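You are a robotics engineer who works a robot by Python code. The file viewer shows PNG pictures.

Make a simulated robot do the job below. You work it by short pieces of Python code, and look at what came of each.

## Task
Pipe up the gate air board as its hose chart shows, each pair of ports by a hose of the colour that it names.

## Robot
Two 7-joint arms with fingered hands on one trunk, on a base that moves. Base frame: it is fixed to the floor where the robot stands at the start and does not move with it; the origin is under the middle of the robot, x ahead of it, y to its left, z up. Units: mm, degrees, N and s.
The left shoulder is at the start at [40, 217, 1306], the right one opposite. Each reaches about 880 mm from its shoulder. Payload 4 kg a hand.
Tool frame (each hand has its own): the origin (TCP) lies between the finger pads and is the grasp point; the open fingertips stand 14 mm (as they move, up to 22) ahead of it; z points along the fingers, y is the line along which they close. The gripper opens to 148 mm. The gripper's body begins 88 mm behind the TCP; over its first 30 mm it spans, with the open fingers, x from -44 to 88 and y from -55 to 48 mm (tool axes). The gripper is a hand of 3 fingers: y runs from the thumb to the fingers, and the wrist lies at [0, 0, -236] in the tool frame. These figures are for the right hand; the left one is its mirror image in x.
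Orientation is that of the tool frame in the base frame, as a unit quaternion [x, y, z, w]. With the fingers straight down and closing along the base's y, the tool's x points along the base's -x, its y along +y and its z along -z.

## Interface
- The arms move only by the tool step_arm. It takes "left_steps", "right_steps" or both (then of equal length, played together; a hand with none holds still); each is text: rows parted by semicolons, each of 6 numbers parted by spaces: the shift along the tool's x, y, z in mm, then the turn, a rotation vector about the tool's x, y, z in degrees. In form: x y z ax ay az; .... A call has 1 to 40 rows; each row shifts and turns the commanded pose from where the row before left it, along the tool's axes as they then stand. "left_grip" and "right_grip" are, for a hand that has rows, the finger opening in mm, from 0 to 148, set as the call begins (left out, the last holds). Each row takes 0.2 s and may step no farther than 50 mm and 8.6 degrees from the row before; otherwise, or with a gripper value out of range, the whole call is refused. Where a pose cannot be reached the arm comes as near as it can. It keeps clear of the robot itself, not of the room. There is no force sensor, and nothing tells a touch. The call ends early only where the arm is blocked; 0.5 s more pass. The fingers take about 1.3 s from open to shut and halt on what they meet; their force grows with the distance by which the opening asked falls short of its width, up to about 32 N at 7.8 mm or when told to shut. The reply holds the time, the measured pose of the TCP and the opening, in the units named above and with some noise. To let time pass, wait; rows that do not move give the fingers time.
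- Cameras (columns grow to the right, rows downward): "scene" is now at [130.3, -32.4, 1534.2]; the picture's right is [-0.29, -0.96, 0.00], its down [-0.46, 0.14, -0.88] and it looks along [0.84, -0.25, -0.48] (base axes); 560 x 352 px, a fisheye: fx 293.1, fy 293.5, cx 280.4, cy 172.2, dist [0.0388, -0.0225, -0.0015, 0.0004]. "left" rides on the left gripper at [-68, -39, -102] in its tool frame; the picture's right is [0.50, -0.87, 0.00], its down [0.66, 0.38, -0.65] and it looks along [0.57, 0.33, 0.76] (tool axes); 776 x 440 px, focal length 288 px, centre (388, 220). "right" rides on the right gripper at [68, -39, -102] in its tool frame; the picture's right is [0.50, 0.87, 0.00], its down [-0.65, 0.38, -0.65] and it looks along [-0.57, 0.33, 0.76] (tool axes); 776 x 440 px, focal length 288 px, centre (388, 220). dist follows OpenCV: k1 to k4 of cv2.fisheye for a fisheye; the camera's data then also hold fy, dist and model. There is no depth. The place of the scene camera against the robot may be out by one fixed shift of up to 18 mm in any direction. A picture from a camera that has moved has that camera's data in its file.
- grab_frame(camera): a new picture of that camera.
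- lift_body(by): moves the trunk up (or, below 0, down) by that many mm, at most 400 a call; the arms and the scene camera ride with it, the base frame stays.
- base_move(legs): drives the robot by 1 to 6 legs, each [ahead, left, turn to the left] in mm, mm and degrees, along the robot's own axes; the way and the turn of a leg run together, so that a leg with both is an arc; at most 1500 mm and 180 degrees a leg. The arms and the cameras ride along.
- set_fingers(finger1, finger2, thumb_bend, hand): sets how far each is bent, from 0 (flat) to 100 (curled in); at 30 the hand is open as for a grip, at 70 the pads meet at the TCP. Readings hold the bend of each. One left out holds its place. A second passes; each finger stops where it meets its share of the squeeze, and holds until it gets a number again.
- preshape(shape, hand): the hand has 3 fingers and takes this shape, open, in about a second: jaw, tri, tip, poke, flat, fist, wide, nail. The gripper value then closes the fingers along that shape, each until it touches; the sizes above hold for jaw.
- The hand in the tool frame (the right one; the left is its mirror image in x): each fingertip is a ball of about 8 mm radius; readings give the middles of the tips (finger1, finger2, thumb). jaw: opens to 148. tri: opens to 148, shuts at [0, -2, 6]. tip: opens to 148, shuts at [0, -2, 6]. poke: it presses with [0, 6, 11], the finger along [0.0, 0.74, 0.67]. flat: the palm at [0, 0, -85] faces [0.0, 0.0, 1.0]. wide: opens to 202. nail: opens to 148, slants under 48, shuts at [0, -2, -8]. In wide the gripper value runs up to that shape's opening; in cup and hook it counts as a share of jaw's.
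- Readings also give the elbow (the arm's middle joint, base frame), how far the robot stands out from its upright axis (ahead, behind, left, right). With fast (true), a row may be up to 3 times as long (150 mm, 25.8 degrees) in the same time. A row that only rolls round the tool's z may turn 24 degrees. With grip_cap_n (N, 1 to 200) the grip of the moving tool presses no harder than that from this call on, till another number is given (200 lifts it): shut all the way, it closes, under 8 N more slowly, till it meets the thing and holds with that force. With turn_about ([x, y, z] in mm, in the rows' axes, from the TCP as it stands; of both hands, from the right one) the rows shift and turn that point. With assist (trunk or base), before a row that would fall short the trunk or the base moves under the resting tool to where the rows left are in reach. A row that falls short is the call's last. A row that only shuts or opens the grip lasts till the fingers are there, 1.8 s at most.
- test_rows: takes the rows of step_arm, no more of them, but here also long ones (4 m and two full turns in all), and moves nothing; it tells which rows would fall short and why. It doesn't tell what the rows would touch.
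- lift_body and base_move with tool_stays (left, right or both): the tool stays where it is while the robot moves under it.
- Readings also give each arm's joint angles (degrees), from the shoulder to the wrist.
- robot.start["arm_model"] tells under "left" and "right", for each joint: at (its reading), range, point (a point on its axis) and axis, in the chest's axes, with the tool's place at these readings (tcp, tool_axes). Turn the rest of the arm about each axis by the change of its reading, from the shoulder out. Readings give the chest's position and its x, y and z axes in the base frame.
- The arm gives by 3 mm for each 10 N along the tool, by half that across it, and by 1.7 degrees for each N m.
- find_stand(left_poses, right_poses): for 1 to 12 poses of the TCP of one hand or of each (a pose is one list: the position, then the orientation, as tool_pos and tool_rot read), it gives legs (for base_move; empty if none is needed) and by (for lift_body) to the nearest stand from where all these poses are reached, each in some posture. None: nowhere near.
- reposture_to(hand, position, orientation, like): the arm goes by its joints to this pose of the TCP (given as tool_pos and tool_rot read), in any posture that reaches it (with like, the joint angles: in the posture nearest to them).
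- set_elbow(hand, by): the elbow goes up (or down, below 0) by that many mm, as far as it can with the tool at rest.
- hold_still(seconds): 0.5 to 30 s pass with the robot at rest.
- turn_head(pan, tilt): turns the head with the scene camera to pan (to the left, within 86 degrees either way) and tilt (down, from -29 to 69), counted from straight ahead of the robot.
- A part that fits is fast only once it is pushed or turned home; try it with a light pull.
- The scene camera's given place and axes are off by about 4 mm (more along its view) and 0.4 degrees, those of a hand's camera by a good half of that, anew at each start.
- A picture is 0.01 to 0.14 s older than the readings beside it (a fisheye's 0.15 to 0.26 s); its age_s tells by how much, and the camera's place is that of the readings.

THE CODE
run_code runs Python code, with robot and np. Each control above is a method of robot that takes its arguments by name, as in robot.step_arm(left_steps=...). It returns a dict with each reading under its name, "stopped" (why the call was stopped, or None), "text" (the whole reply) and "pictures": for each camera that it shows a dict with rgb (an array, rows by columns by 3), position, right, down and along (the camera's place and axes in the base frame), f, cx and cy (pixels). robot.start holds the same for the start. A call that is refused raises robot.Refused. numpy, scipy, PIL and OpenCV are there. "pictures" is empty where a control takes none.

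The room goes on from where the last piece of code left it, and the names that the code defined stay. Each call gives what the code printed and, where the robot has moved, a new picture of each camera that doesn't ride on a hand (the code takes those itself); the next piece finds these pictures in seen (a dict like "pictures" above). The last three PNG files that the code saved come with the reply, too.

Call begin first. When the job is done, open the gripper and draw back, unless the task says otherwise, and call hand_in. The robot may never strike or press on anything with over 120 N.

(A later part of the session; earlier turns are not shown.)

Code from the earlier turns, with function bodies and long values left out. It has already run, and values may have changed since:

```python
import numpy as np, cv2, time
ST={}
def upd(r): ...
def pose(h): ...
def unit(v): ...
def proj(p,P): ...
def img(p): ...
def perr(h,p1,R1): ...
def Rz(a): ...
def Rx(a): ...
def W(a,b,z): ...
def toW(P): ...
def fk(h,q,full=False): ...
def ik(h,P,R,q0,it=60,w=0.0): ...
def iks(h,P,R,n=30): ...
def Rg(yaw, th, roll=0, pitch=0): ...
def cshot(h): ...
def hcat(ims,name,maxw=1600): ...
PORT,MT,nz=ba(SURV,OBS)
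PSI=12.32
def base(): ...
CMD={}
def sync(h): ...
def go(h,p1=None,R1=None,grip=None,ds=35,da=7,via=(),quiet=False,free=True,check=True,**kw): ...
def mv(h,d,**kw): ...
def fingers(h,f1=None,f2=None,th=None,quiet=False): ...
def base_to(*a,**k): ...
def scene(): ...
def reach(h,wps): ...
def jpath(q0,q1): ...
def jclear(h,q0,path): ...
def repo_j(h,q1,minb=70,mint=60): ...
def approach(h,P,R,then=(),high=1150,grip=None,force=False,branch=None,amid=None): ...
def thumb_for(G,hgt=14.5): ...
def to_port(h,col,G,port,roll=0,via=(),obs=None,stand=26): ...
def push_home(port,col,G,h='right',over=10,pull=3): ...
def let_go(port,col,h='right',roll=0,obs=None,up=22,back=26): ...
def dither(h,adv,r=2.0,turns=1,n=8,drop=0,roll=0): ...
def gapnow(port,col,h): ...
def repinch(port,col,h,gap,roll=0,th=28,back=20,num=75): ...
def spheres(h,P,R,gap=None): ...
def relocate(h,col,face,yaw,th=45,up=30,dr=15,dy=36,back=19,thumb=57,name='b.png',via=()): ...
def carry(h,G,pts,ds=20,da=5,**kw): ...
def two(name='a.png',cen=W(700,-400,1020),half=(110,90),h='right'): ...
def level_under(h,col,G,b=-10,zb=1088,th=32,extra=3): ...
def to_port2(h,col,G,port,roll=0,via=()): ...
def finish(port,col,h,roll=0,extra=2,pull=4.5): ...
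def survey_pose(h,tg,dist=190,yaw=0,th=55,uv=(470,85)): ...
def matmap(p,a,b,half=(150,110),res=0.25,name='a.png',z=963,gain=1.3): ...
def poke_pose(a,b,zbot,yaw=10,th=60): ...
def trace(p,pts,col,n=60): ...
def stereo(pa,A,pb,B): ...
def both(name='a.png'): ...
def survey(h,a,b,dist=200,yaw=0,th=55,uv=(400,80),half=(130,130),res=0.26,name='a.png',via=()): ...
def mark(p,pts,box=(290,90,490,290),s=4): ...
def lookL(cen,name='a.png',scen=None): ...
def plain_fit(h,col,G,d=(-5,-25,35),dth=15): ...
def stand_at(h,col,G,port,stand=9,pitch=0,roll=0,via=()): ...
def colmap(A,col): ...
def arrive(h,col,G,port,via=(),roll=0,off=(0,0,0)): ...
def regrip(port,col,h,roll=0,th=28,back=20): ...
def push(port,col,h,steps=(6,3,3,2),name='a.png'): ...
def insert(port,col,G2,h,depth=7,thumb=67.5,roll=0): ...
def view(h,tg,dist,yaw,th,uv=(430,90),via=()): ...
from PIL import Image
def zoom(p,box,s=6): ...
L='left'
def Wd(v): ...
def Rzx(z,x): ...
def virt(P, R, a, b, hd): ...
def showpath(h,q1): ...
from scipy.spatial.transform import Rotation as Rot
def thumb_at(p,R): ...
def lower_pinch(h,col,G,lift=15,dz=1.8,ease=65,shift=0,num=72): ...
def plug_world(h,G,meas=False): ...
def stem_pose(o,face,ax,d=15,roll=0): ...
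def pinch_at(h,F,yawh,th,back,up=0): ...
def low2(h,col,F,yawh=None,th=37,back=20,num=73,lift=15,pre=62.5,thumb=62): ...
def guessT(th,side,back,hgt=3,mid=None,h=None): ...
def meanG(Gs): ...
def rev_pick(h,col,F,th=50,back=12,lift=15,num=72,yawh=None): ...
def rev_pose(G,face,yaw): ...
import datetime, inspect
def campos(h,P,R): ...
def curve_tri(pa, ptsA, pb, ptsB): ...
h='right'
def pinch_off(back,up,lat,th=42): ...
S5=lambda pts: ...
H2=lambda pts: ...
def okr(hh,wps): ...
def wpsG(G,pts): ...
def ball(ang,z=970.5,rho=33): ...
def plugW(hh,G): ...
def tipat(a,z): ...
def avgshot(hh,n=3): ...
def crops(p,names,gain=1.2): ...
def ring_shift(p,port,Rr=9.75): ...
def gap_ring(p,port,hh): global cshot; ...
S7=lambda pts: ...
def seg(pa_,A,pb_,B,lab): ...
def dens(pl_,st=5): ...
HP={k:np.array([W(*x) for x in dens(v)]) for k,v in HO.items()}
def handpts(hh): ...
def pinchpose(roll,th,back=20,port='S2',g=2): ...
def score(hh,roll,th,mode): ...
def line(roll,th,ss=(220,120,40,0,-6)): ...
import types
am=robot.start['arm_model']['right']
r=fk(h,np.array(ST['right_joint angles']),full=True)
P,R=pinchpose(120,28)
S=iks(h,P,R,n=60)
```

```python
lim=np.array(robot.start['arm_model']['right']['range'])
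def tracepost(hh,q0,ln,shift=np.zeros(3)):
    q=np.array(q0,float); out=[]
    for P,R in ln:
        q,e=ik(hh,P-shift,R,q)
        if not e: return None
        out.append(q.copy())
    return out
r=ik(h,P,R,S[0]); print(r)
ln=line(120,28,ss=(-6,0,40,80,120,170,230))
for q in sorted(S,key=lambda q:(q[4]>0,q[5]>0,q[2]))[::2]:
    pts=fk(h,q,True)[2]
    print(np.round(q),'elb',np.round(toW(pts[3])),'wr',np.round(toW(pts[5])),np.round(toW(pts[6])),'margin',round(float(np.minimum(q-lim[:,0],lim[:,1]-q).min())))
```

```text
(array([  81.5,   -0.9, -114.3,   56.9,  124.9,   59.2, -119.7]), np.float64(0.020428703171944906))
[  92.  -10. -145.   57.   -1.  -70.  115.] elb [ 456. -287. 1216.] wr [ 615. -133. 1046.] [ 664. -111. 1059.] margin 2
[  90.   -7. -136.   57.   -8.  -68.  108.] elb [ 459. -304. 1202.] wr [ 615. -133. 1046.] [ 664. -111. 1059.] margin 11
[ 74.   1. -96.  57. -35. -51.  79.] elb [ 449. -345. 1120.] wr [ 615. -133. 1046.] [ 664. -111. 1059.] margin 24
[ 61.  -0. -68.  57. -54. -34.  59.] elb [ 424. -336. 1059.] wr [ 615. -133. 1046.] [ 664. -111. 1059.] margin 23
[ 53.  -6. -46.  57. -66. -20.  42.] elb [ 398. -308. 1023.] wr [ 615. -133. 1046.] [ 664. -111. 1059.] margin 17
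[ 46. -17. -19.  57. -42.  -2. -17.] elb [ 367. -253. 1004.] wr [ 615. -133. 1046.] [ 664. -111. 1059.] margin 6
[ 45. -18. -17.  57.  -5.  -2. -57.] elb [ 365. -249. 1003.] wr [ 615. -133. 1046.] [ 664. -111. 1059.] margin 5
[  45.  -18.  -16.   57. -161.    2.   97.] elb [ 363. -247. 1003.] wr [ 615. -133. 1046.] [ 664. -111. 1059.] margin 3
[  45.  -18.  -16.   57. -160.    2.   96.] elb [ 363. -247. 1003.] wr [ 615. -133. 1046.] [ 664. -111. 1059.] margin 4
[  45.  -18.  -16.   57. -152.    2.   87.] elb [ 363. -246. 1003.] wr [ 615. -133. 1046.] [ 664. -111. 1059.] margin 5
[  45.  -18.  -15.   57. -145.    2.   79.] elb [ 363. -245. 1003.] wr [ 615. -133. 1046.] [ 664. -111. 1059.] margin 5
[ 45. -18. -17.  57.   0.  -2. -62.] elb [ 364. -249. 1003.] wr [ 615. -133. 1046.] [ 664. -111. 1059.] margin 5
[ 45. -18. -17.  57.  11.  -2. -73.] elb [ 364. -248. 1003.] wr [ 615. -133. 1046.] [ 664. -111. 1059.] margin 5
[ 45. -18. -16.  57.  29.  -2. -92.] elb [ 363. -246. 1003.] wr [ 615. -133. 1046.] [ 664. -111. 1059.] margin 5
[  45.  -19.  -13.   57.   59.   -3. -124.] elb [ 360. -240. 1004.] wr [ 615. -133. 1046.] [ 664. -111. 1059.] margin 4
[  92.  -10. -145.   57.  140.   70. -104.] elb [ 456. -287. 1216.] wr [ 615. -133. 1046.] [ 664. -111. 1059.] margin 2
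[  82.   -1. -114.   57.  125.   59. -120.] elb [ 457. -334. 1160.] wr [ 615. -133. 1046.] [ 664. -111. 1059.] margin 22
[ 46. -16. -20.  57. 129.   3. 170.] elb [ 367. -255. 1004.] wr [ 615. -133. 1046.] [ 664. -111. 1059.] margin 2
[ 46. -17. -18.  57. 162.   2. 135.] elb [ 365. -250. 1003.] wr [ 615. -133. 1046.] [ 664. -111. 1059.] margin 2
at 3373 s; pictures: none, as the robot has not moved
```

```python
ROLL,TH=117,25
Pp,Rp=pinchpose(ROLL,TH); dh=-Rp[:,2].copy(); dh[2]=0; dh=unit(dh)
H=handpts(h); X=Pp+H[:,:3]@Rp.T
pen={k:0 for k in HP}; cam=1e9
for s in range(0,220,10):
    for k,C in HP.items():
        D=np.linalg.norm((X+s*dh)[:,None]-C[None],axis=2)-H[:,3:4]-2.5
        pen[k]=max(pen[k],-D[H[:,4]==0].min()); cam=min(cam,D[H[:,4]==1].min())
print({k:round(v) for k,v in pen.items()},round(cam),round((X[:,2]-H[:,3]).min()))
ln=[(Pp+W(8,0,0),Rp)]+[(Pp+s*dh,Rp) for s in (0,50,100,150,200,240)]+[(Pp+260*dh+W(0,0,z),Rp) for z in (50,120)]
for q0 in ([78,0,-105,57,-30,-55,85],[82,-1,-114,57,125,59,-120]):
    q=np.array(q0,float); print()
    for P,R in ln:
        q,e=ik(h,P,R,q); pts=fk(h,q,True)[2]
        print(np.round(toW(P)),np.round(q),round(float(e),2),'elb',np.round(toW(pts[3])),'wr',np.round(toW(pts[5])))
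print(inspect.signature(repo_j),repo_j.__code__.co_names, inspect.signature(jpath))
```

```text
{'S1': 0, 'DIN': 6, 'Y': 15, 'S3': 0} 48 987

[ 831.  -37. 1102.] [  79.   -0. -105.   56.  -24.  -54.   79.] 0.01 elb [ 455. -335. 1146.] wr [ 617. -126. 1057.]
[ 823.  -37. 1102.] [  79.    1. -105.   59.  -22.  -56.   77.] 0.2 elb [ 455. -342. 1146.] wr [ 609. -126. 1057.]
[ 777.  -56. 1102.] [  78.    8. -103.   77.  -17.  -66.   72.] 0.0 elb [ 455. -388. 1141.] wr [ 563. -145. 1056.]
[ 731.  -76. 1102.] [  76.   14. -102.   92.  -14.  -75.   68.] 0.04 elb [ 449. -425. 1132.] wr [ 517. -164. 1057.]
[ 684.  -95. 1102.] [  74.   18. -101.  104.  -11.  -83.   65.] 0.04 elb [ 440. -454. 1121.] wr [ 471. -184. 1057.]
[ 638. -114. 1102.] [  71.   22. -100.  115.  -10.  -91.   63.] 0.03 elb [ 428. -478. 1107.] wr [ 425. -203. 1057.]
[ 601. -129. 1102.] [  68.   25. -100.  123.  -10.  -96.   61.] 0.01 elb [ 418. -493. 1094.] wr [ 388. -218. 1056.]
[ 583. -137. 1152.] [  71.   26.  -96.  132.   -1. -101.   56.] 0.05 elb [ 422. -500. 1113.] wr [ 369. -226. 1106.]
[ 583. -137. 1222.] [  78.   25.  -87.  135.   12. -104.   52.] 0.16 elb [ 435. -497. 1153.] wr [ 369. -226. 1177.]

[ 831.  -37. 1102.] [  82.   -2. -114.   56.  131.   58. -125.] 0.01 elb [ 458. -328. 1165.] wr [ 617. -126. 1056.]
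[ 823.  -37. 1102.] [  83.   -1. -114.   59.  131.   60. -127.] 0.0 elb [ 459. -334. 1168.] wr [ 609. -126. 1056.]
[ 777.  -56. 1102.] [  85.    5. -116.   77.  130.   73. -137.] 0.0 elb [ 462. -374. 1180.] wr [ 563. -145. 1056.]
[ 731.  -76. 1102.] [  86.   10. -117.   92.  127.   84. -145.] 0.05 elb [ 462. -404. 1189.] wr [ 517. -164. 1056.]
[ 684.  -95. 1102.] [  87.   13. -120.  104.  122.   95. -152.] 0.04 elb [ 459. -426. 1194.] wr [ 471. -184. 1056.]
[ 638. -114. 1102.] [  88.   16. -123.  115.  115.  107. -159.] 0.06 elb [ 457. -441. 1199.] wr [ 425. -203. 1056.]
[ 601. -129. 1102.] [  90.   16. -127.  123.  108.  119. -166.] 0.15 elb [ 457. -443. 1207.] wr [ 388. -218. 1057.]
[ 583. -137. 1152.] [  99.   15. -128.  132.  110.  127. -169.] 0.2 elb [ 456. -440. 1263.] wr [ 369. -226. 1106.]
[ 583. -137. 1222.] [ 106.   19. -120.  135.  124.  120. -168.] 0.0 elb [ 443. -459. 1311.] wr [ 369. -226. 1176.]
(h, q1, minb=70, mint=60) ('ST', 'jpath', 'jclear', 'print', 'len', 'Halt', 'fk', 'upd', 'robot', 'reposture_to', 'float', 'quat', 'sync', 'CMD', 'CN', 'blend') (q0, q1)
at 3373 s; pictures: none, as the robot has not moved
```

```python
q1=np.array([78,25,-87,135,12,-104,52.]); q1,e=ik(h,*ln[-1],q1)
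base_to(-120,-155,0); sync(L); sync(h)
go(h,CMD[h][0]+W(0,0,100),CMD[h][1],ds=30)
q0=np.array(ST['right_joint angles'])
for t in np.linspace(0,1,9):
    q=q0+(q1-q0)*t; P,R,pts,_=fk(h,q,True); print(round(t,2),np.round(toW(P)),'wr',np.round(toW(pts[5])),'elb',np.round(toW(pts[3])))
print(base())
```

```text
base [-123.  -152.4    0.3] None
right at [ 348.8 -539.6 1248.2] err [-1.5  0.1 -0.6] [0. 0. 0.] q [128.  81. -98.  98. -83.  90. -54.] elb [  -6. -725. 1274.]
0.0 [ 342. -538. 1252.] wr [ 228. -672. 1409.] elb [ -11. -723. 1274.]
0.12 [ 389. -444. 1274.] wr [ 266. -604. 1395.] elb [  30. -710. 1289.]
0.25 [ 413. -347. 1297.] wr [ 293. -536. 1369.] elb [  73. -692. 1295.]
0.38 [ 421. -264. 1317.] wr [ 306. -469. 1336.] elb [ 116. -669. 1291.]
0.5 [ 424. -205. 1329.] wr [ 305. -406. 1298.] elb [ 156. -641. 1278.]
0.62 [ 427. -168. 1326.] wr [ 291. -348. 1260.] elb [ 192. -610. 1256.]
0.75 [ 429. -148. 1303.] wr [ 265. -298. 1225.] elb [ 221. -574. 1226.]
0.88 [ 423. -139. 1264.] wr [ 230. -257. 1197.] elb [ 242. -536. 1191.]
1.0 [ 403. -136. 1222.] wr [ 189. -225. 1177.] elb [ 254. -495. 1153.]
[-123.1 -152.3    0.3]
at 3377 s; pictures: scene
```

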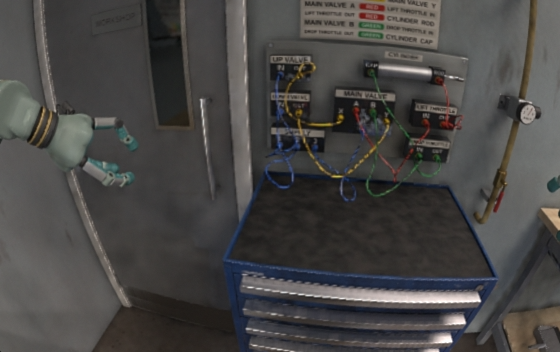

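```python
fingers(h,62,62,64,quiet=True)
P1,R1=fk(h,q1)[:2]
r=robot.reposture_to(hand='right',position=[float(x) for x in P1],orientation=[float(x) for x in Rot.from_matrix(R1).as_quat()],like=[float(x) for x in q1]); upd(r); sync(h)
print(r['stopped'],ST['right_joint angles'],toW(CMD[h][0]))
base_to(60,-155,0); sync(L); sync(h)
print(toW(CMD[h][0]),toW(CMD[L][0]))
way=[ln[-1],ln[-2],(Pp+230*dh+W(0,0,8),Rp),(Pp+150*dh,Rp),(Pp+50*dh,Rp),(Pp,Rp),(Pp+W(9,0,0),Rp)]
print(reach(h,way)[:300])
```

```text
Traceback (most recent call last):
  File "code464", line 3, in <module>
    r=robot.reposture_to(hand='right',position=[float(x) for x in P1],orientation=[float(x) for x in Rot.from_matrix(R1).as_quat()],like=[float(x) for x in q1]); upd(r); sync(h)
Refused: it found no way there; nothing moved
at 3378 s; pictures: scene
```

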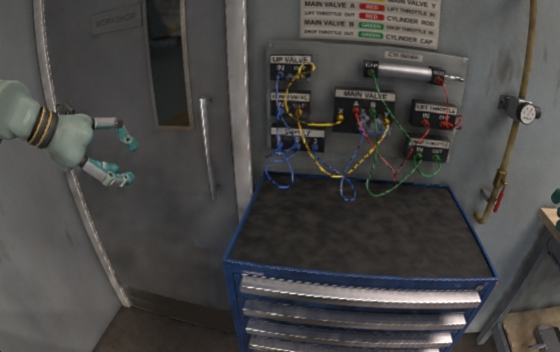

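```python
def try_repo(q):
    P1,R1=fk(h,np.array(q,float))[:2]
    try:
        r=robot.reposture_to(hand='right',position=[float(x) for x in P1],orientation=[float(x) for x in Rot.from_matrix(R1).as_quat()],like=[float(x) for x in q]); upd(r); sync(h)
        print('ok',r['stopped'],ST['right_joint angles'],toW(CMD[h][0])); return True
    except robot.Refused as e: print('refused',e,toW(P1)); return False
q2,e=ik(h,W(520,-110,1220),Rp,np.array([85,18,-95,105,0,-80,60.])); print(q2,e)
q0=np.array(ST['right_joint angles'])
for t in np.linspace(0,1,6):
    q=q0+(q2-q0)*t; P,R,pts,_=fk(h,q,True); print(round(t,2),np.round(toW(P)),'wr',np.round(toW(pts[5])),'elb',np.round(toW(pts[3])))
try_repo(q2)
```

```text
[ 86.7  21.9 -95.3 109.5   3.3 -79.6  57.9] 0.00475958714286231
0.0 [ 342. -538. 1252.] wr [ 228. -672. 1409.] elb [ -11. -724. 1274.]
0.2 [ 422. -412. 1289.] wr [ 294. -581. 1391.] elb [  57. -698. 1299.]
0.4 [ 470. -290. 1318.] wr [ 339. -483. 1350.] elb [ 127. -658. 1303.]
0.6 [ 503. -201. 1324.] wr [ 358. -383. 1293.] elb [ 189. -606. 1285.]
0.8 [ 525. -145. 1289.] wr [ 346. -287. 1231.] elb [ 238. -544. 1250.]
1.0 [ 520. -110. 1220.] wr [ 306. -199. 1175.] elb [ 268. -474. 1203.]
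refused it found no way there; nothing moved [ 520. -110. 1220.]
at 3378 s; pictures: scene
```

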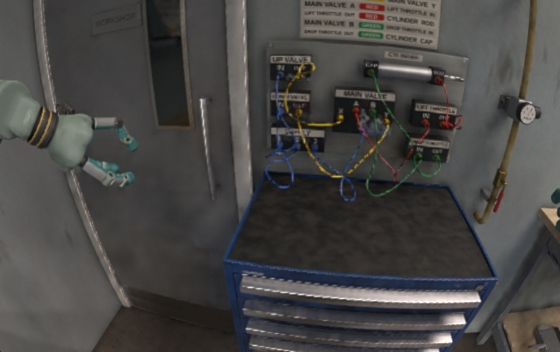

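```python
for t in (0.35,0.68,0.85,1.0):
    ok=try_repo(q0+(q2-q0)*t)
    if not ok: break
```

```text
ok None [114.0, 61.1, -96.9, 103.8, -55.7, 30.2, -11.6] [ 460.1 -316.9 1311.7]
refused it found no way there; nothing moved [ 514.6 -175.1 1313.8]
at 3380 s; pictures: scene
```

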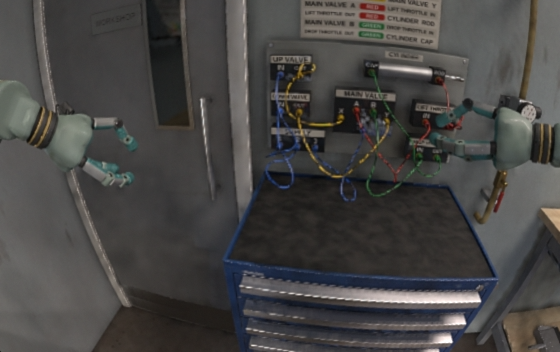

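```python
q3,e=ik(h,W(540,-110,1220),Rp,np.array([92,16,-108,100,135,80,-138.])); print(q3,e)
q0=np.array(ST['right_joint angles'])
for t in np.linspace(0,1,7):
    q=q0+(q3-q0)*t; P,R,pts,_=fk(h,q,True); print(round(t,2),np.round(toW(P)),'wr',np.round(toW(pts[5])),'elb',np.round(toW(pts[3])))
print(reach(h,[(W(540,-110,1220),Rp)])[:400])
if not try_repo(q3):
    for t in (0.33,0.66,1.0):
        if not try_repo(q0+(q3-q0)*t): break
```

```text
[ 100.1   18.2 -113.2  105.2  139.2   81.6 -149.9] 0.028114920421159675
0.0 [ 453. -315. 1314.] wr [ 323. -505. 1364.] elb [ 107. -672. 1304.]
0.17 [ 386. -224. 1295.] wr [ 344. -452. 1338.] elb [ 144. -644. 1308.]
0.33 [ 331. -164. 1327.] wr [ 357. -398. 1309.] elb [ 178. -612. 1309.]
0.5 [ 330. -135. 1380.] wr [ 362. -345. 1277.] elb [ 209. -577. 1305.]
0.67 [ 393. -122. 1401.] wr [ 358. -293. 1243.] elb [ 235. -538. 1298.]
0.83 [ 483. -113. 1349.] wr [ 346. -244. 1209.] elb [ 256. -497. 1288.]
1.0 [ 540. -110. 1220.] wr [ 326. -199. 1175.] elb [ 271. -453. 1275.]
every row is in reach
right fingertips at the last pose, as now bent (base frame): [[547.0, 28.0, 1209.0], [552.0, 9.0, 1245.0], [567.0, -3.0, 1214.0]]
refused it found no way there; nothing moved [ 540. -110. 1220.]
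ok None [118.8, 45.2, -115.6, 105.8, 21.1, 50.5, -69.9] [ 331.8 -163.9 1326.2]
refused it found no way there; nothing moved [ 390.4 -121.9 1403.9]
at 3383 s; pictures: scene
```

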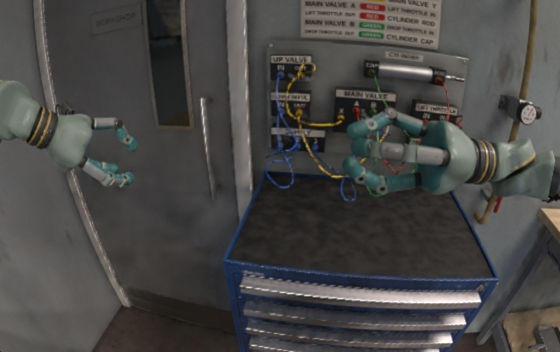

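```python
t=reach(h,[(W(540,-110,1220),Rp)]); print(t[:300])
if t.startswith('every'):
    go(h,W(540,-110,1220),Rp,ds=20,da=6)
    print(ST["right joints allow a turn about the tool's z of"])
```

```text
every row is in reach
right fingertips at the last pose, as now bent (base frame): [[547.0, 27.0, 1208.0], [551.0, 8.0, 1244.0], [567.0, -4.0, 1214.0]]
right at [ 539.5 -111.2 1221.4] err [-0.5 -1.2  1.4] [-0.1  0.2  0.1] q [  94.   21. -105.  107.  139.   80. -158.] elb [ 275. -469. 1247.]
[360.0, -50.0]
at 3387 s; pictures: scene
```

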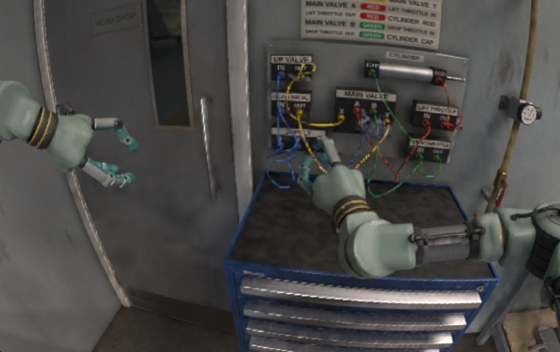

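```python
go(h,W(480,-129,1140),Rp,ds=20)
base_to(30,-140,0); sync(L); sync(h)
print(toW(CMD[h][0]),toW(CMD[L][0]))
way=[(Pp+200*dh+W(0,0,6),Rp),(Pp+150*dh,Rp),(Pp+50*dh,Rp),(Pp,Rp),(Pp+W(10,0,0),Rp)]
t=reach(h,way); print(t[:300])
if t.startswith('every'): go(h,*way[0],ds=10)
p=cshot(h); img(p).resize((1164,660),Image.BICUBIC).save('r.png')
pl=cshot(L); img(pl).resize((1164,660),Image.BICUBIC).save('l.png')
```

```text
right at [ 480.9 -129.2 1141.4] err [ 0.9 -0.2  1.4] [-0.2  0.2  0. ] q [  84.   24. -109.  117.  122.   93. -164.] elb [ 266. -487. 1183.]
base [  30.4 -141.1    0.3] None
[ 632.3 -116.1 1137.7] [ 534.7  241.  1248.7]
every row is in reach
right fingertips at the last pose, as now bent (base frame): [[817.0, 161.0, 1093.0], [822.0, 142.0, 1128.0], [837.0, 130.0, 1098.0]]
right at [ 638.  -115.6 1110. ] err [-0.3 -1.6  2.3] [-0.1  0.1  0.1] q [  81.   23. -110.  113.  119.   92. -161.] elb [ 415. -471. 1161.]
at 3393 s; pictures: scene, r.png, l.png
```

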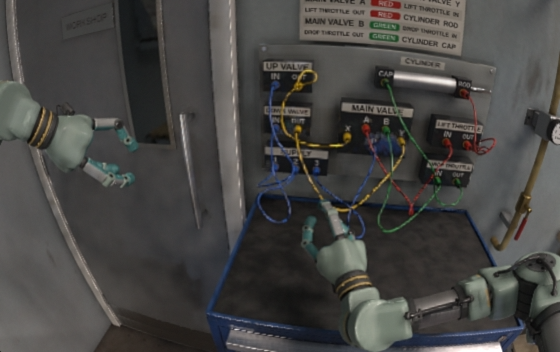

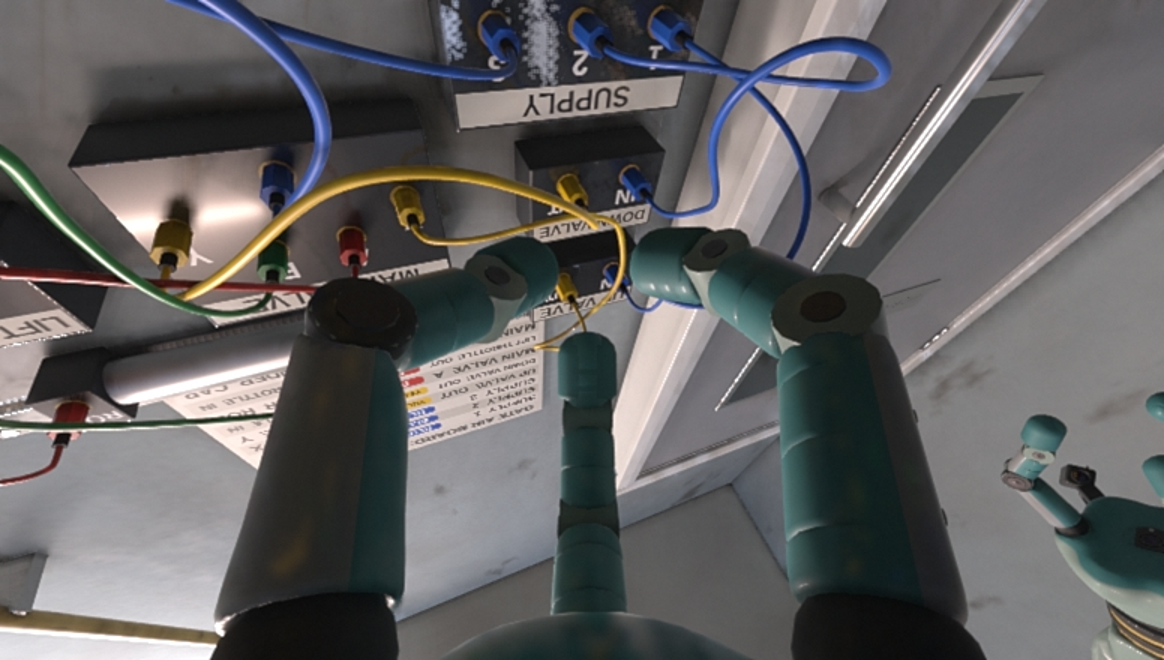

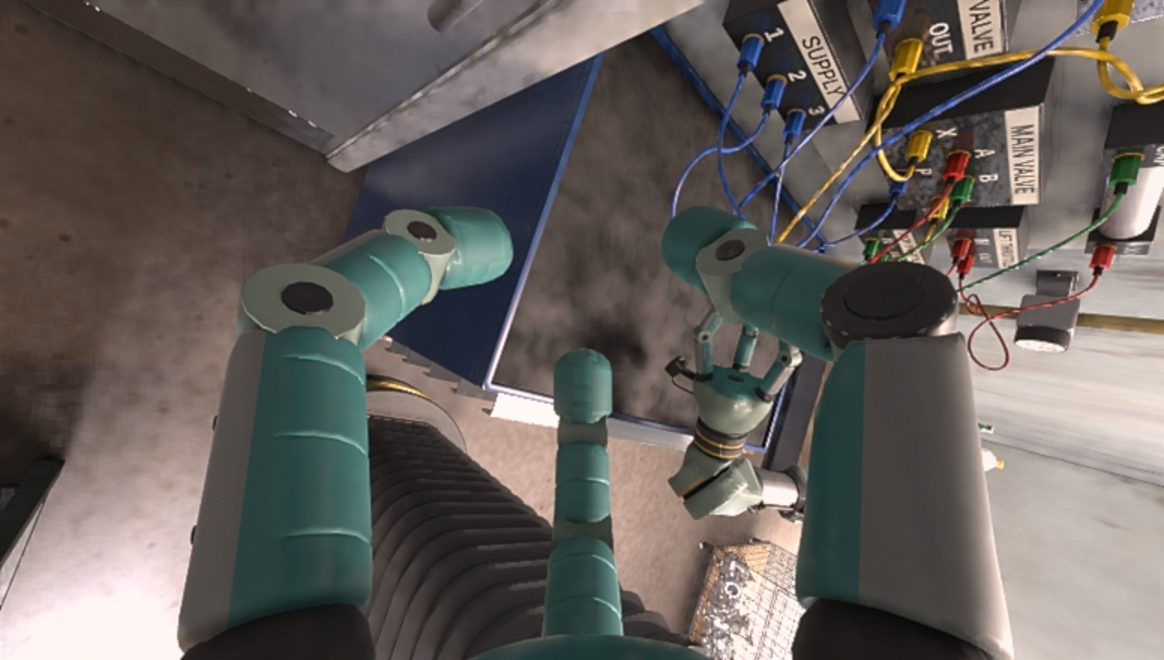

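```python
def dipped(s,dip,left=0):
    P=Pp+s*dh+W(0,left,0); wr=P+Rp@np.array([0,0,-236.])
    ax=unit(np.cross([0,0,1.],-dh)); Q=Rot.from_rotvec(ax*dip/236).as_matrix()
    return wr+Q@(P-wr),Q@Rp
print(toW(dipped(150,16)[0]),toW(Pp+150*dh))
wp=[dipped(190,14,8),dipped(140,16,8),dipped(110,16,6)]
print(okr(h,wp))
go(h,*wp[-1],via=wp[:-1],ds=8,da=3)
p=cshot(h); i1=img(p); ps=scene(); c=proj(ps,W(720,-90,1100)).astype(int); box=(c[0]-80,c[1]-90,c[0]+80,c[1]+80); j1=zoom(ps,box,4)
go(h,*dipped(75,10,3),ds=6,da=3)
p=cshot(h); hcat([i1,img(p)],'r.png'); ps=scene(); hcat([j1,zoom(ps,box,4)],'s.png')
```

```text
[ 686.8  -93.9 1085.9] [ 684.5  -94.8 1101.7]
ok
right at [ 724.   -72.  1087.1] err [0.2 0.5 1.2] [ 0.  -0.1  0.1] q [  81.   14. -108.   90.  130.   74. -148.] elb [ 428. -411. 1161.]
right at [ 755.8  -62.2 1092.6] err [0.5 0.2 0.8] [ 0.1  0.2 -0.1] q [  81.   10. -108.   81.  130.   68. -142.] elb [ 432. -394. 1164.]
at 3399 s; pictures: scene, r.png, s.png
```

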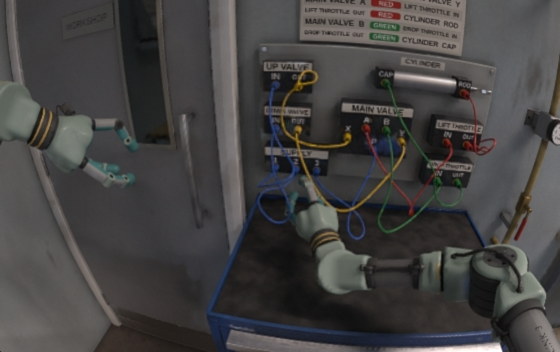

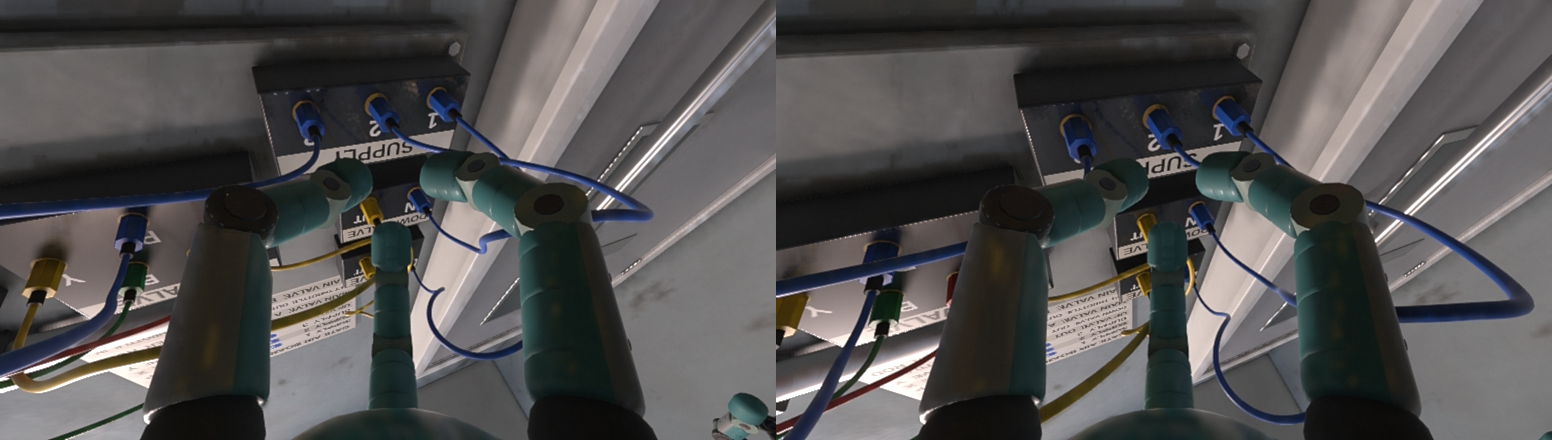

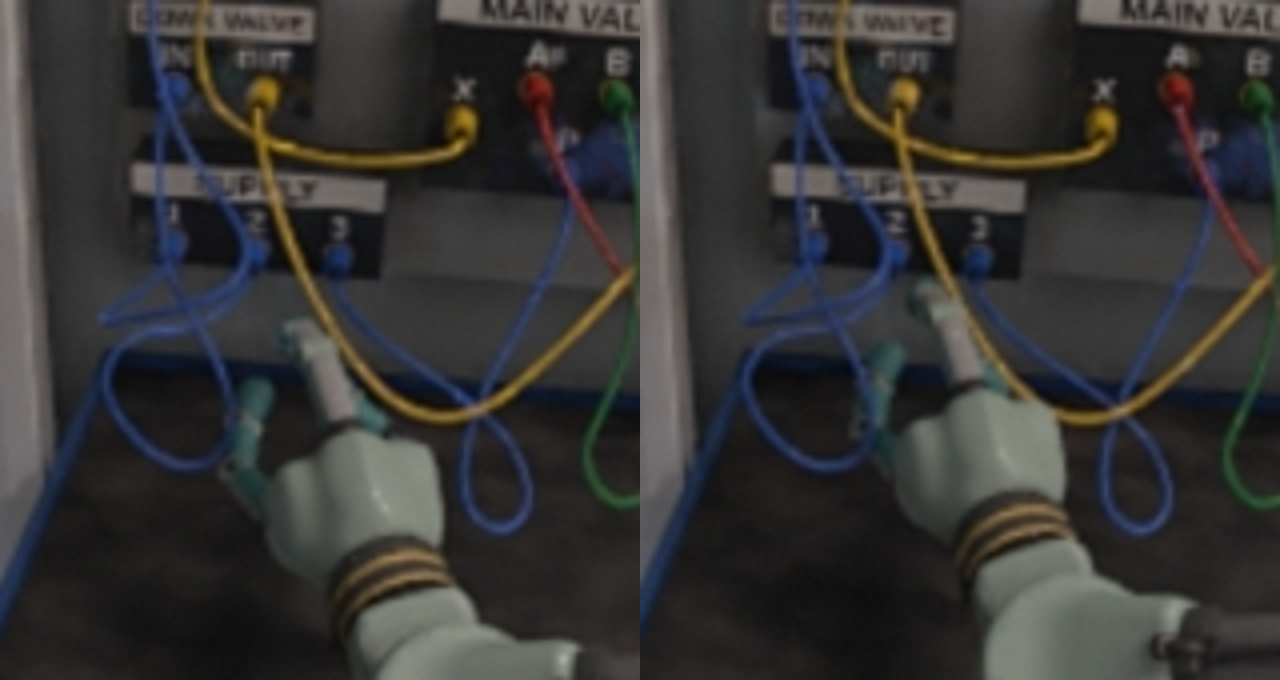

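```python
pG=avgshot(h); ims=[]
for k in ('S1','S2','S3','P'):
    try: g,im=gap_ring(pG,k,h); ims.append(im)
    except Exception as e: print(k,e)
hcat(ims,'a.png')
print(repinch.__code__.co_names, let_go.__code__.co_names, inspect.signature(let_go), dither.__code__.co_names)
_go,_fi,_mv=go,fingers,mv
def go(hh,P=None,R=None,*a,**k): print('go',None if P is None else toW(P),None if R is None else round(float(np.degrees(np.linalg.norm(Rot.from_matrix(R@Rp.T).as_rotvec()))),1),[toW(v[0]) for v in k.get('via',())])
def fingers(hh,*a,**k): print('fingers',a,k)
def mv(hh,d,**k): print('mv',d)
try: repinch('S2','blue',h,2.0,roll=ROLL,th=TH,back=20)
finally: go,fingers,mv=_go,_fi,_mv
print('mine',toW(Pp))
```

```text
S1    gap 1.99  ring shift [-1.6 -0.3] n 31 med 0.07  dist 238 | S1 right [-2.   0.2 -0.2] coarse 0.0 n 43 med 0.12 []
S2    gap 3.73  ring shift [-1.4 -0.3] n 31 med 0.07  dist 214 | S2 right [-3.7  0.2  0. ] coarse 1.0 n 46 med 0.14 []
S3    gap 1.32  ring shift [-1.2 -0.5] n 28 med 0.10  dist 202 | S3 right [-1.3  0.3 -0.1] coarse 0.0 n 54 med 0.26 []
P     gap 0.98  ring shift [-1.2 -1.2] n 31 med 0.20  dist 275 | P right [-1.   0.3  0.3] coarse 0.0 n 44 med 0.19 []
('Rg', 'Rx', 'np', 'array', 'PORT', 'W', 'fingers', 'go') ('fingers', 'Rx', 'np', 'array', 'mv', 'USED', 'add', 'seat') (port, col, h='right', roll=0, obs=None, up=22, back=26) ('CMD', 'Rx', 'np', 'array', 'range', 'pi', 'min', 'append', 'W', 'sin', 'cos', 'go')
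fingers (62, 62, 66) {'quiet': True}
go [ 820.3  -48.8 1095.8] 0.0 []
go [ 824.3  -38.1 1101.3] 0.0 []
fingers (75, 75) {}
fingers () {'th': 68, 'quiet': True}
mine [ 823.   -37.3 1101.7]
at 3401 s; pictures: scene, a.png
```

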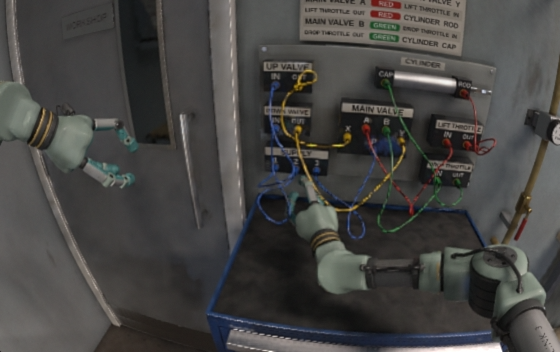

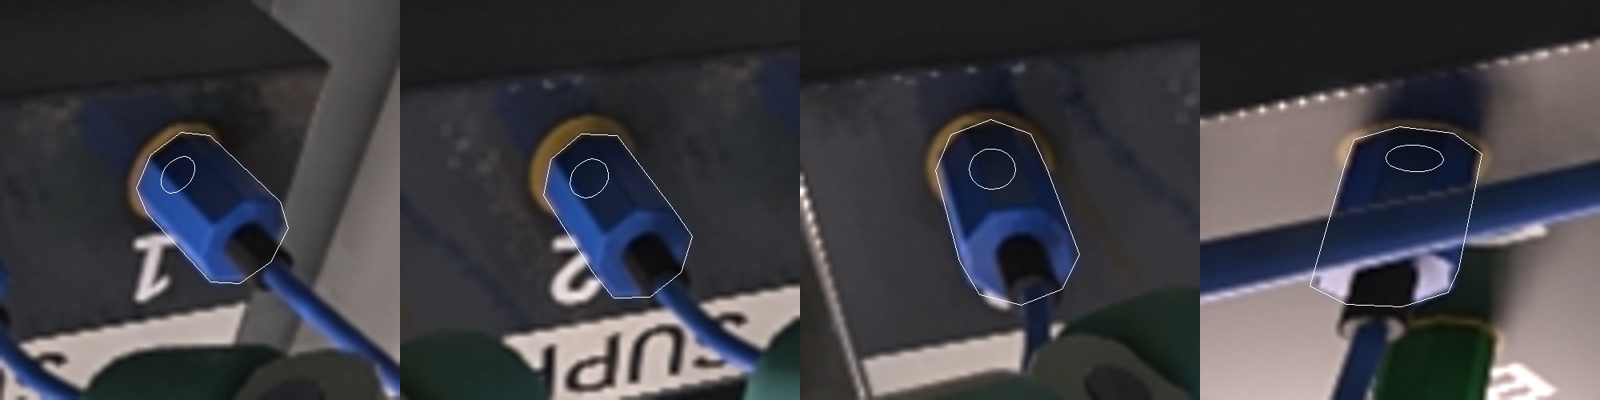

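```python
u=Rx(ROLL)@np.array([0,0,1.]); uW=W(*u)
fingers(h,62,62,65,quiet=True)
go(h,Pp+W(-32,0,0)+11*uW,Rp,ds=6,da=2)
p=cshot(h); i1=img(p)
go(h,Pp+W(-10,0,0)+9*uW,Rp,ds=5,da=2,free=False)
p=cshot(h); hcat([i1,img(p)],'r.png'); ps=scene(); zoom(ps,box,5).save('s.png'); print(ST['right_fingertips'])
```

```text
right at [ 790.3  -48.3 1097.6] err [-0.7 -1.3  0.9] [ 0.1 -0.  -0.1] q [  80.    5. -107.   66.  127.   60. -134.] elb [ 431. -361. 1153.]
right at [ 813.3  -45.2 1099.3] err [0.3 0.1 1.7] [-0. -0. -0.] q [  79.    2. -106.   58.  126.   54. -128.] elb [ 428. -340. 1147.]
[[19.8, 11.5, 6.5], [-19.8, 11.6, 6.6], [0.6, -16.8, 5.8]]
at 3406 s; pictures: scene, r.png, s.png
```

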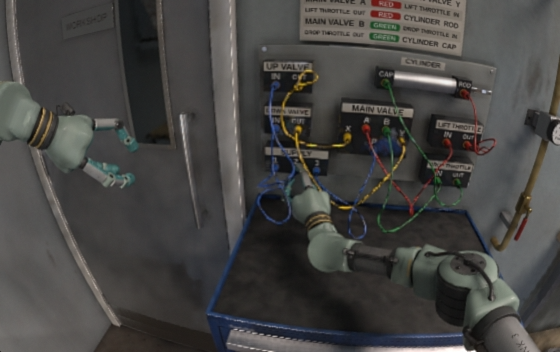

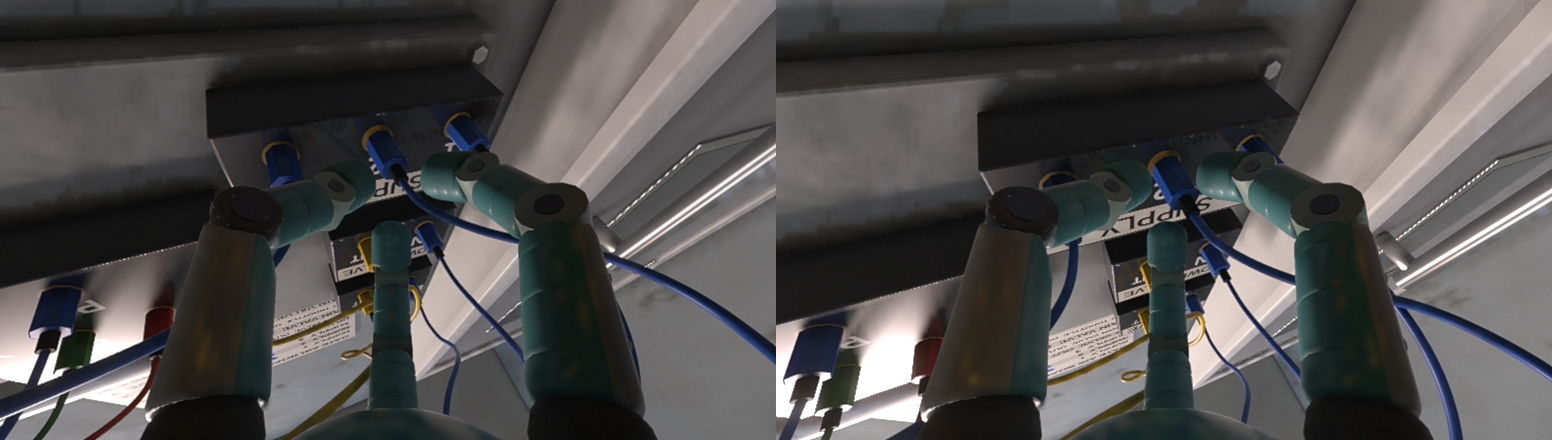

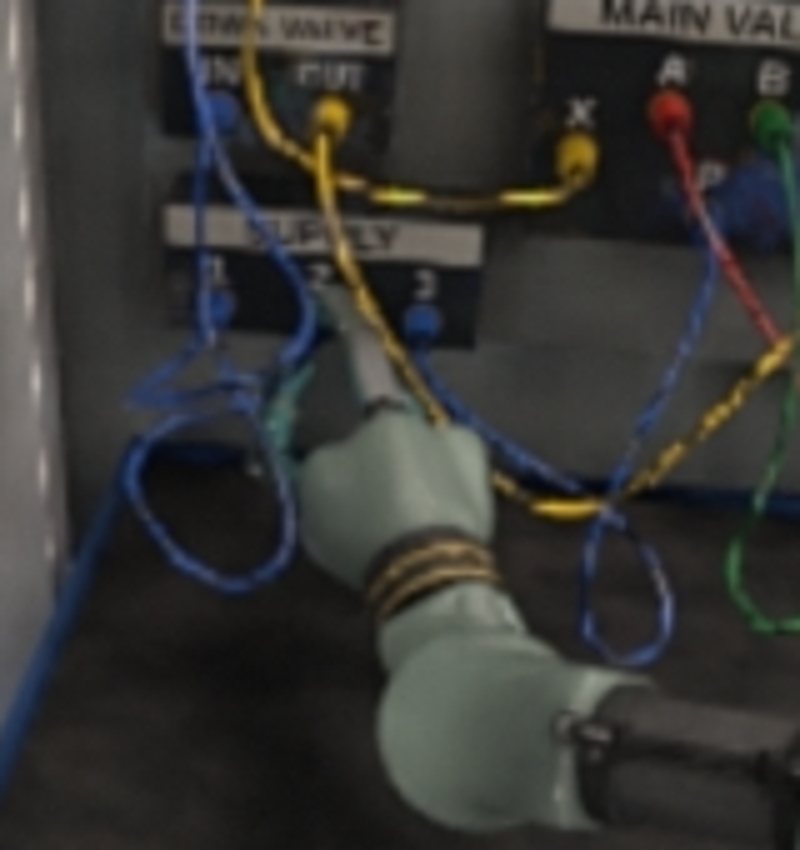

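```python
import inspect
p=avgshot(h)
from PIL import Image
Image.fromarray(p['rgb']).resize((1552,880),Image.LANCZOS).save('a.png')
print(toW(CMD[h][0]), toW(PORT['S2']), ROLL,TH, Wd(uW) if False else uW, dh)
print(ST[h+'_fingertips'])
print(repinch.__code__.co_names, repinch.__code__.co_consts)
```

```text
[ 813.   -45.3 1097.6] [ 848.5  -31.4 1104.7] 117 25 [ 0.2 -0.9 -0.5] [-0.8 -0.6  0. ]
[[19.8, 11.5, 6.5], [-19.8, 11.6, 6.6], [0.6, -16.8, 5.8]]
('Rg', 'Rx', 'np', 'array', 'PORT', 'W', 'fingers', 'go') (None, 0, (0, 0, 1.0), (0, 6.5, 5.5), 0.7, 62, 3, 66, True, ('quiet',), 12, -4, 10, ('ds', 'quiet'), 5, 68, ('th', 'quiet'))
at 3408 s; pictures: scene, a.png
```

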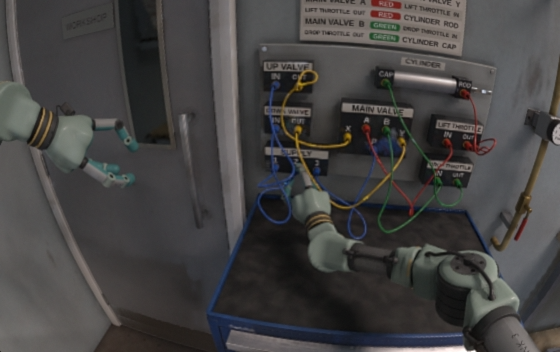

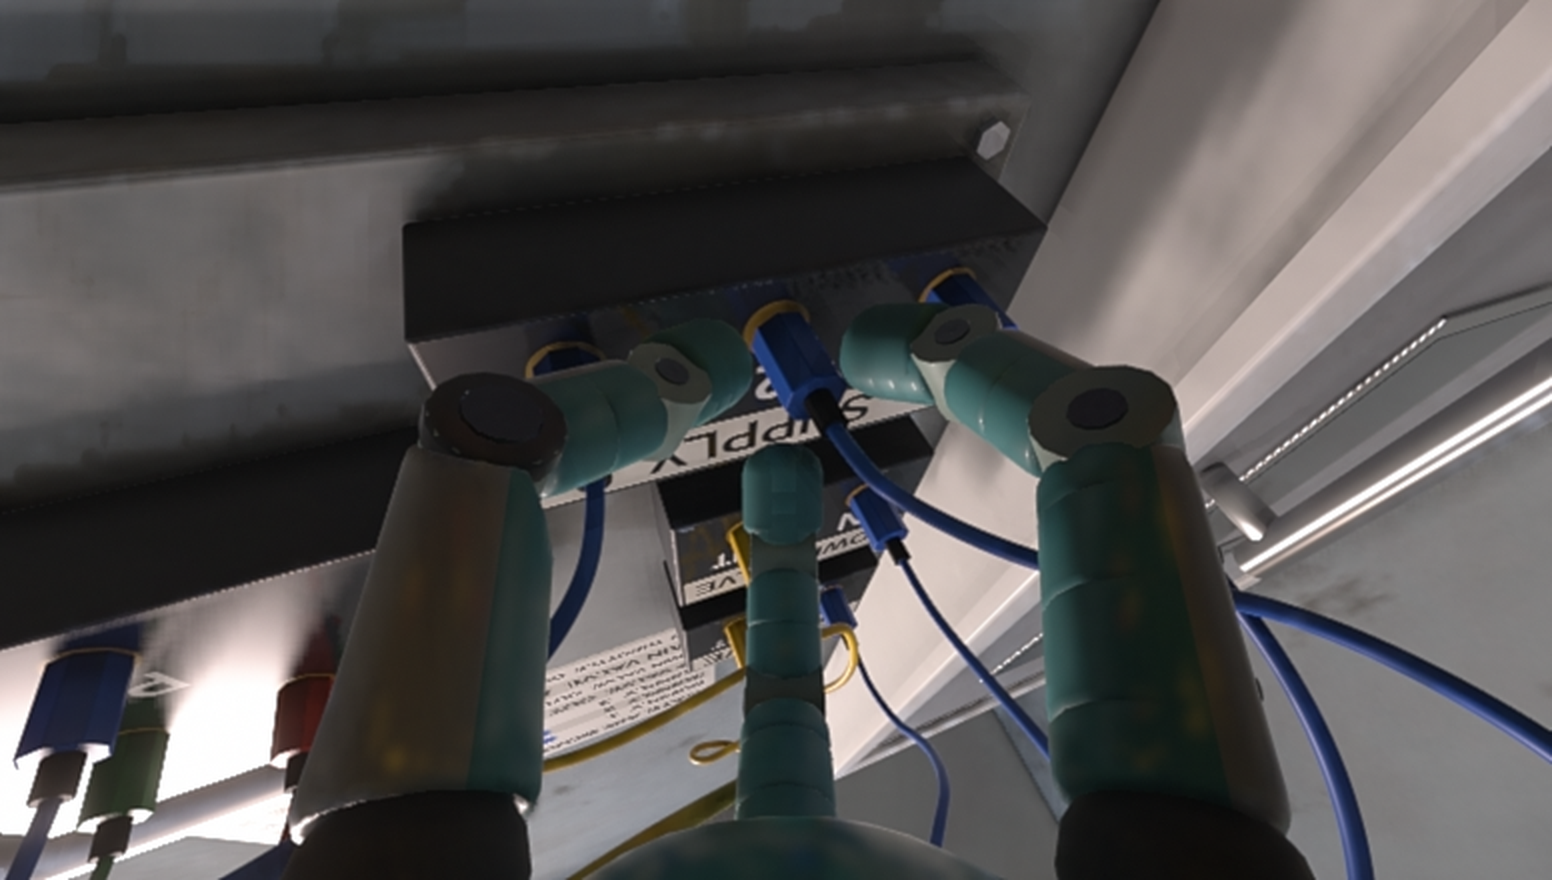

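```python
repinch('S2','blue',h,2.2,roll=ROLL,th=TH,back=20)
print(toW(CMD[h][0]), perr(h,*CMD[h]))
print(ST[h+'_fingertips'])
p=avgshot(h)
Image.fromarray(p['rgb']).resize((1552,880),Image.LANCZOS).save('a.png')
g,im=gapnow('S2','blue',h); hcat([im],'b.png')
```

```text
right bend [67.0, 68.0, 67.0] tips [[13.2, 5.4, 5.4], [-12.2, 4.1, 4.9], [0.5, -16.1, 7.2]]
[ 824.2  -38.  1101.5] (array([-0. , -1.6,  0.2]), array([ 0.1,  0. , -0.1]))
[[12.7, 8.3, 6.9], [-11.6, 6.7, 6.0], [0.2, -11.1, 6.1]]
  seat S2 right [-3.6 -0.8  0.5] coarse 2.0 n 23 med 0.17 []
     yield [-0.5 -1.   0.5] [[12.7, 8.3, 6.9], [-11.6, 6.7, 6.0], [0.2, -11.1, 6.1]]
at 3416 s; pictures: scene, a.png, b.png
```

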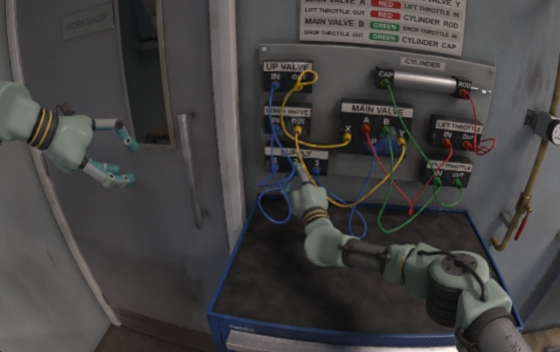

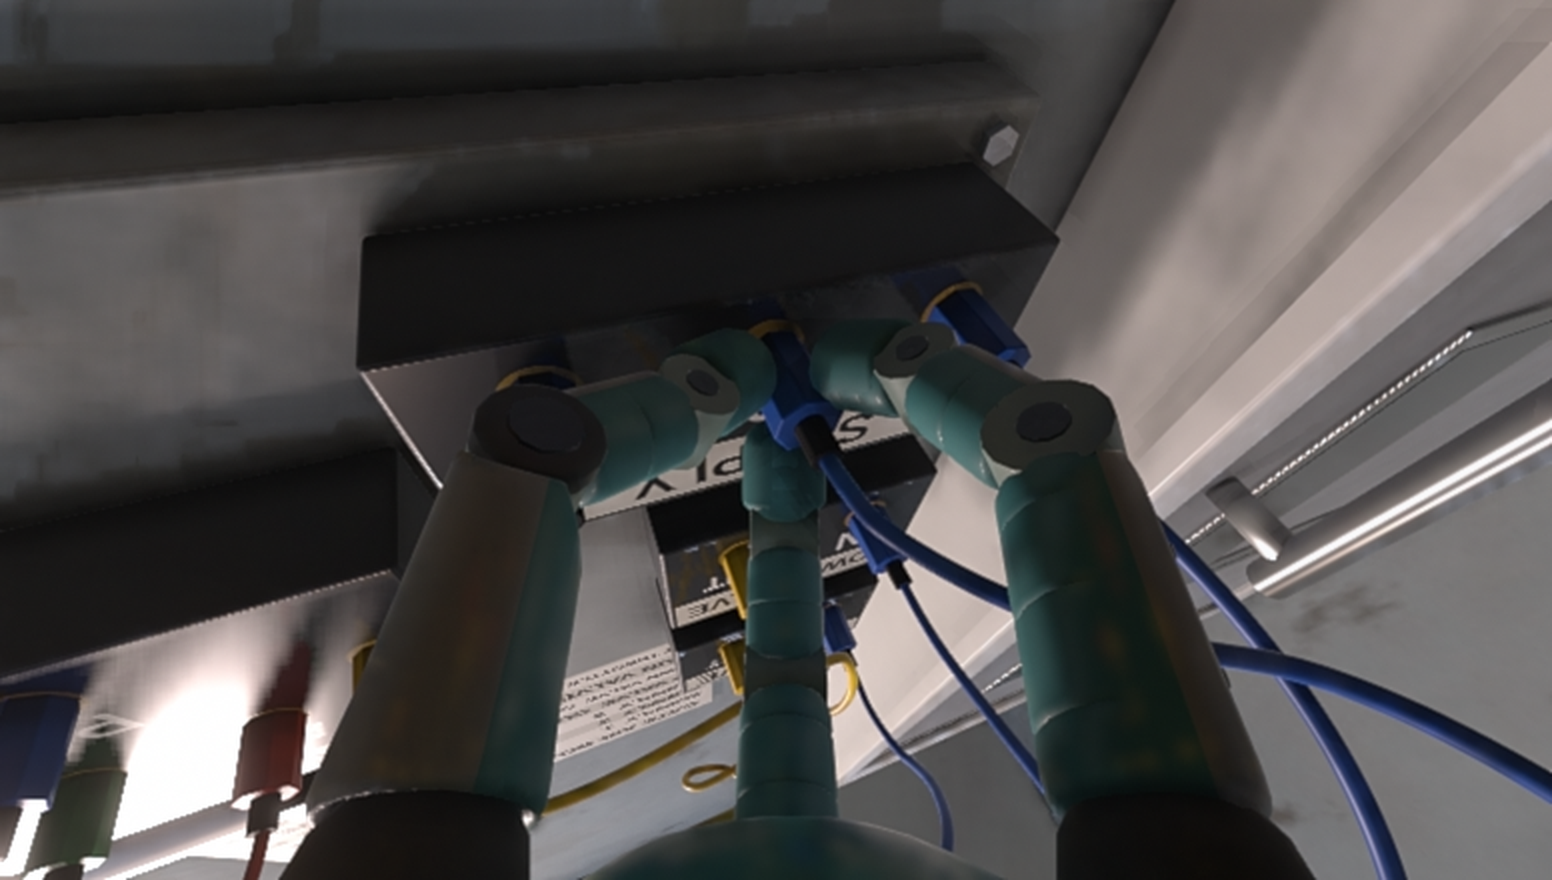

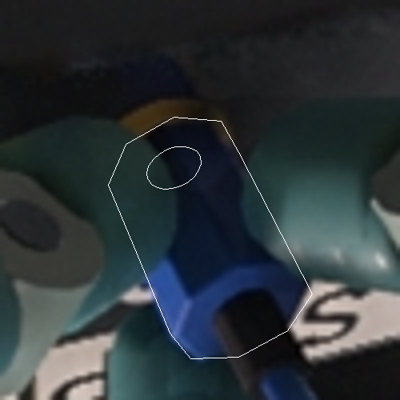

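```python
def zplug(p,port='S2',r=45):
    P=np.array(PORT[port])-np.array(p['position'])
    z=P@np.array(p['along']); u=p['cx']+p['f']*(P@np.array(p['right']))/z; v=p['cy']+p['f']*(P@np.array(p['down']))/z
    im=Image.fromarray(p['rgb']).crop((int(u-r),int(v-r+15),int(u+r),int(v+r+15))).resize((450,450),Image.LANCZOS)
    a=np.array(im).astype(float); a=255*(a/255)**0.7
    return Image.fromarray(a.astype(np.uint8))
ims=[zplug(p)]
for adv in (5,2.5):
    dither(h,adv,r=1.5,turns=2)
    print('yield',toW(perr(h,*CMD[h])[0]), ST[h+'_fingertips'])
    p=avgshot(h); ims.append(zplug(p))
    g,im=gapnow('S2','blue',h)
    tips=np.array(ST[h+'_fingertips'])
    if abs(tips[0][0]-tips[1][0])<22: print('slipping'); break
hcat(ims,'a.png')
```

```text
yield [-2.6  0.3 -0.6] [[13.8, 8.9, 6.7], [-12.4, 8.0, 6.2], [-0.2, -9.6, 5.4]]
  seat S2 right [-1.1 -0.6  0.4] coarse 0.0 n 23 med 0.39 []
     yield [-2.6  0.3 -0.7] [[13.8, 8.9, 6.7], [-12.4, 8.0, 6.2], [-0.2, -9.6, 5.4]]
yield [-3.5 -0.4  1.3] [[13.8, 8.9, 6.7], [-12.4, 8.0, 6.2], [0.3, -9.5, 5.2]]
  seat S2 right [ 0.  -0.6  0.4] coarse 2.0 n 17 med 0.25 []
     yield [-3.4 -0.3  1.3] [[13.8, 8.9, 6.7], [-12.4, 8.0, 6.2], [0.3, -9.5, 5.2]]
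at 3427 s; pictures: scene, a.png
```

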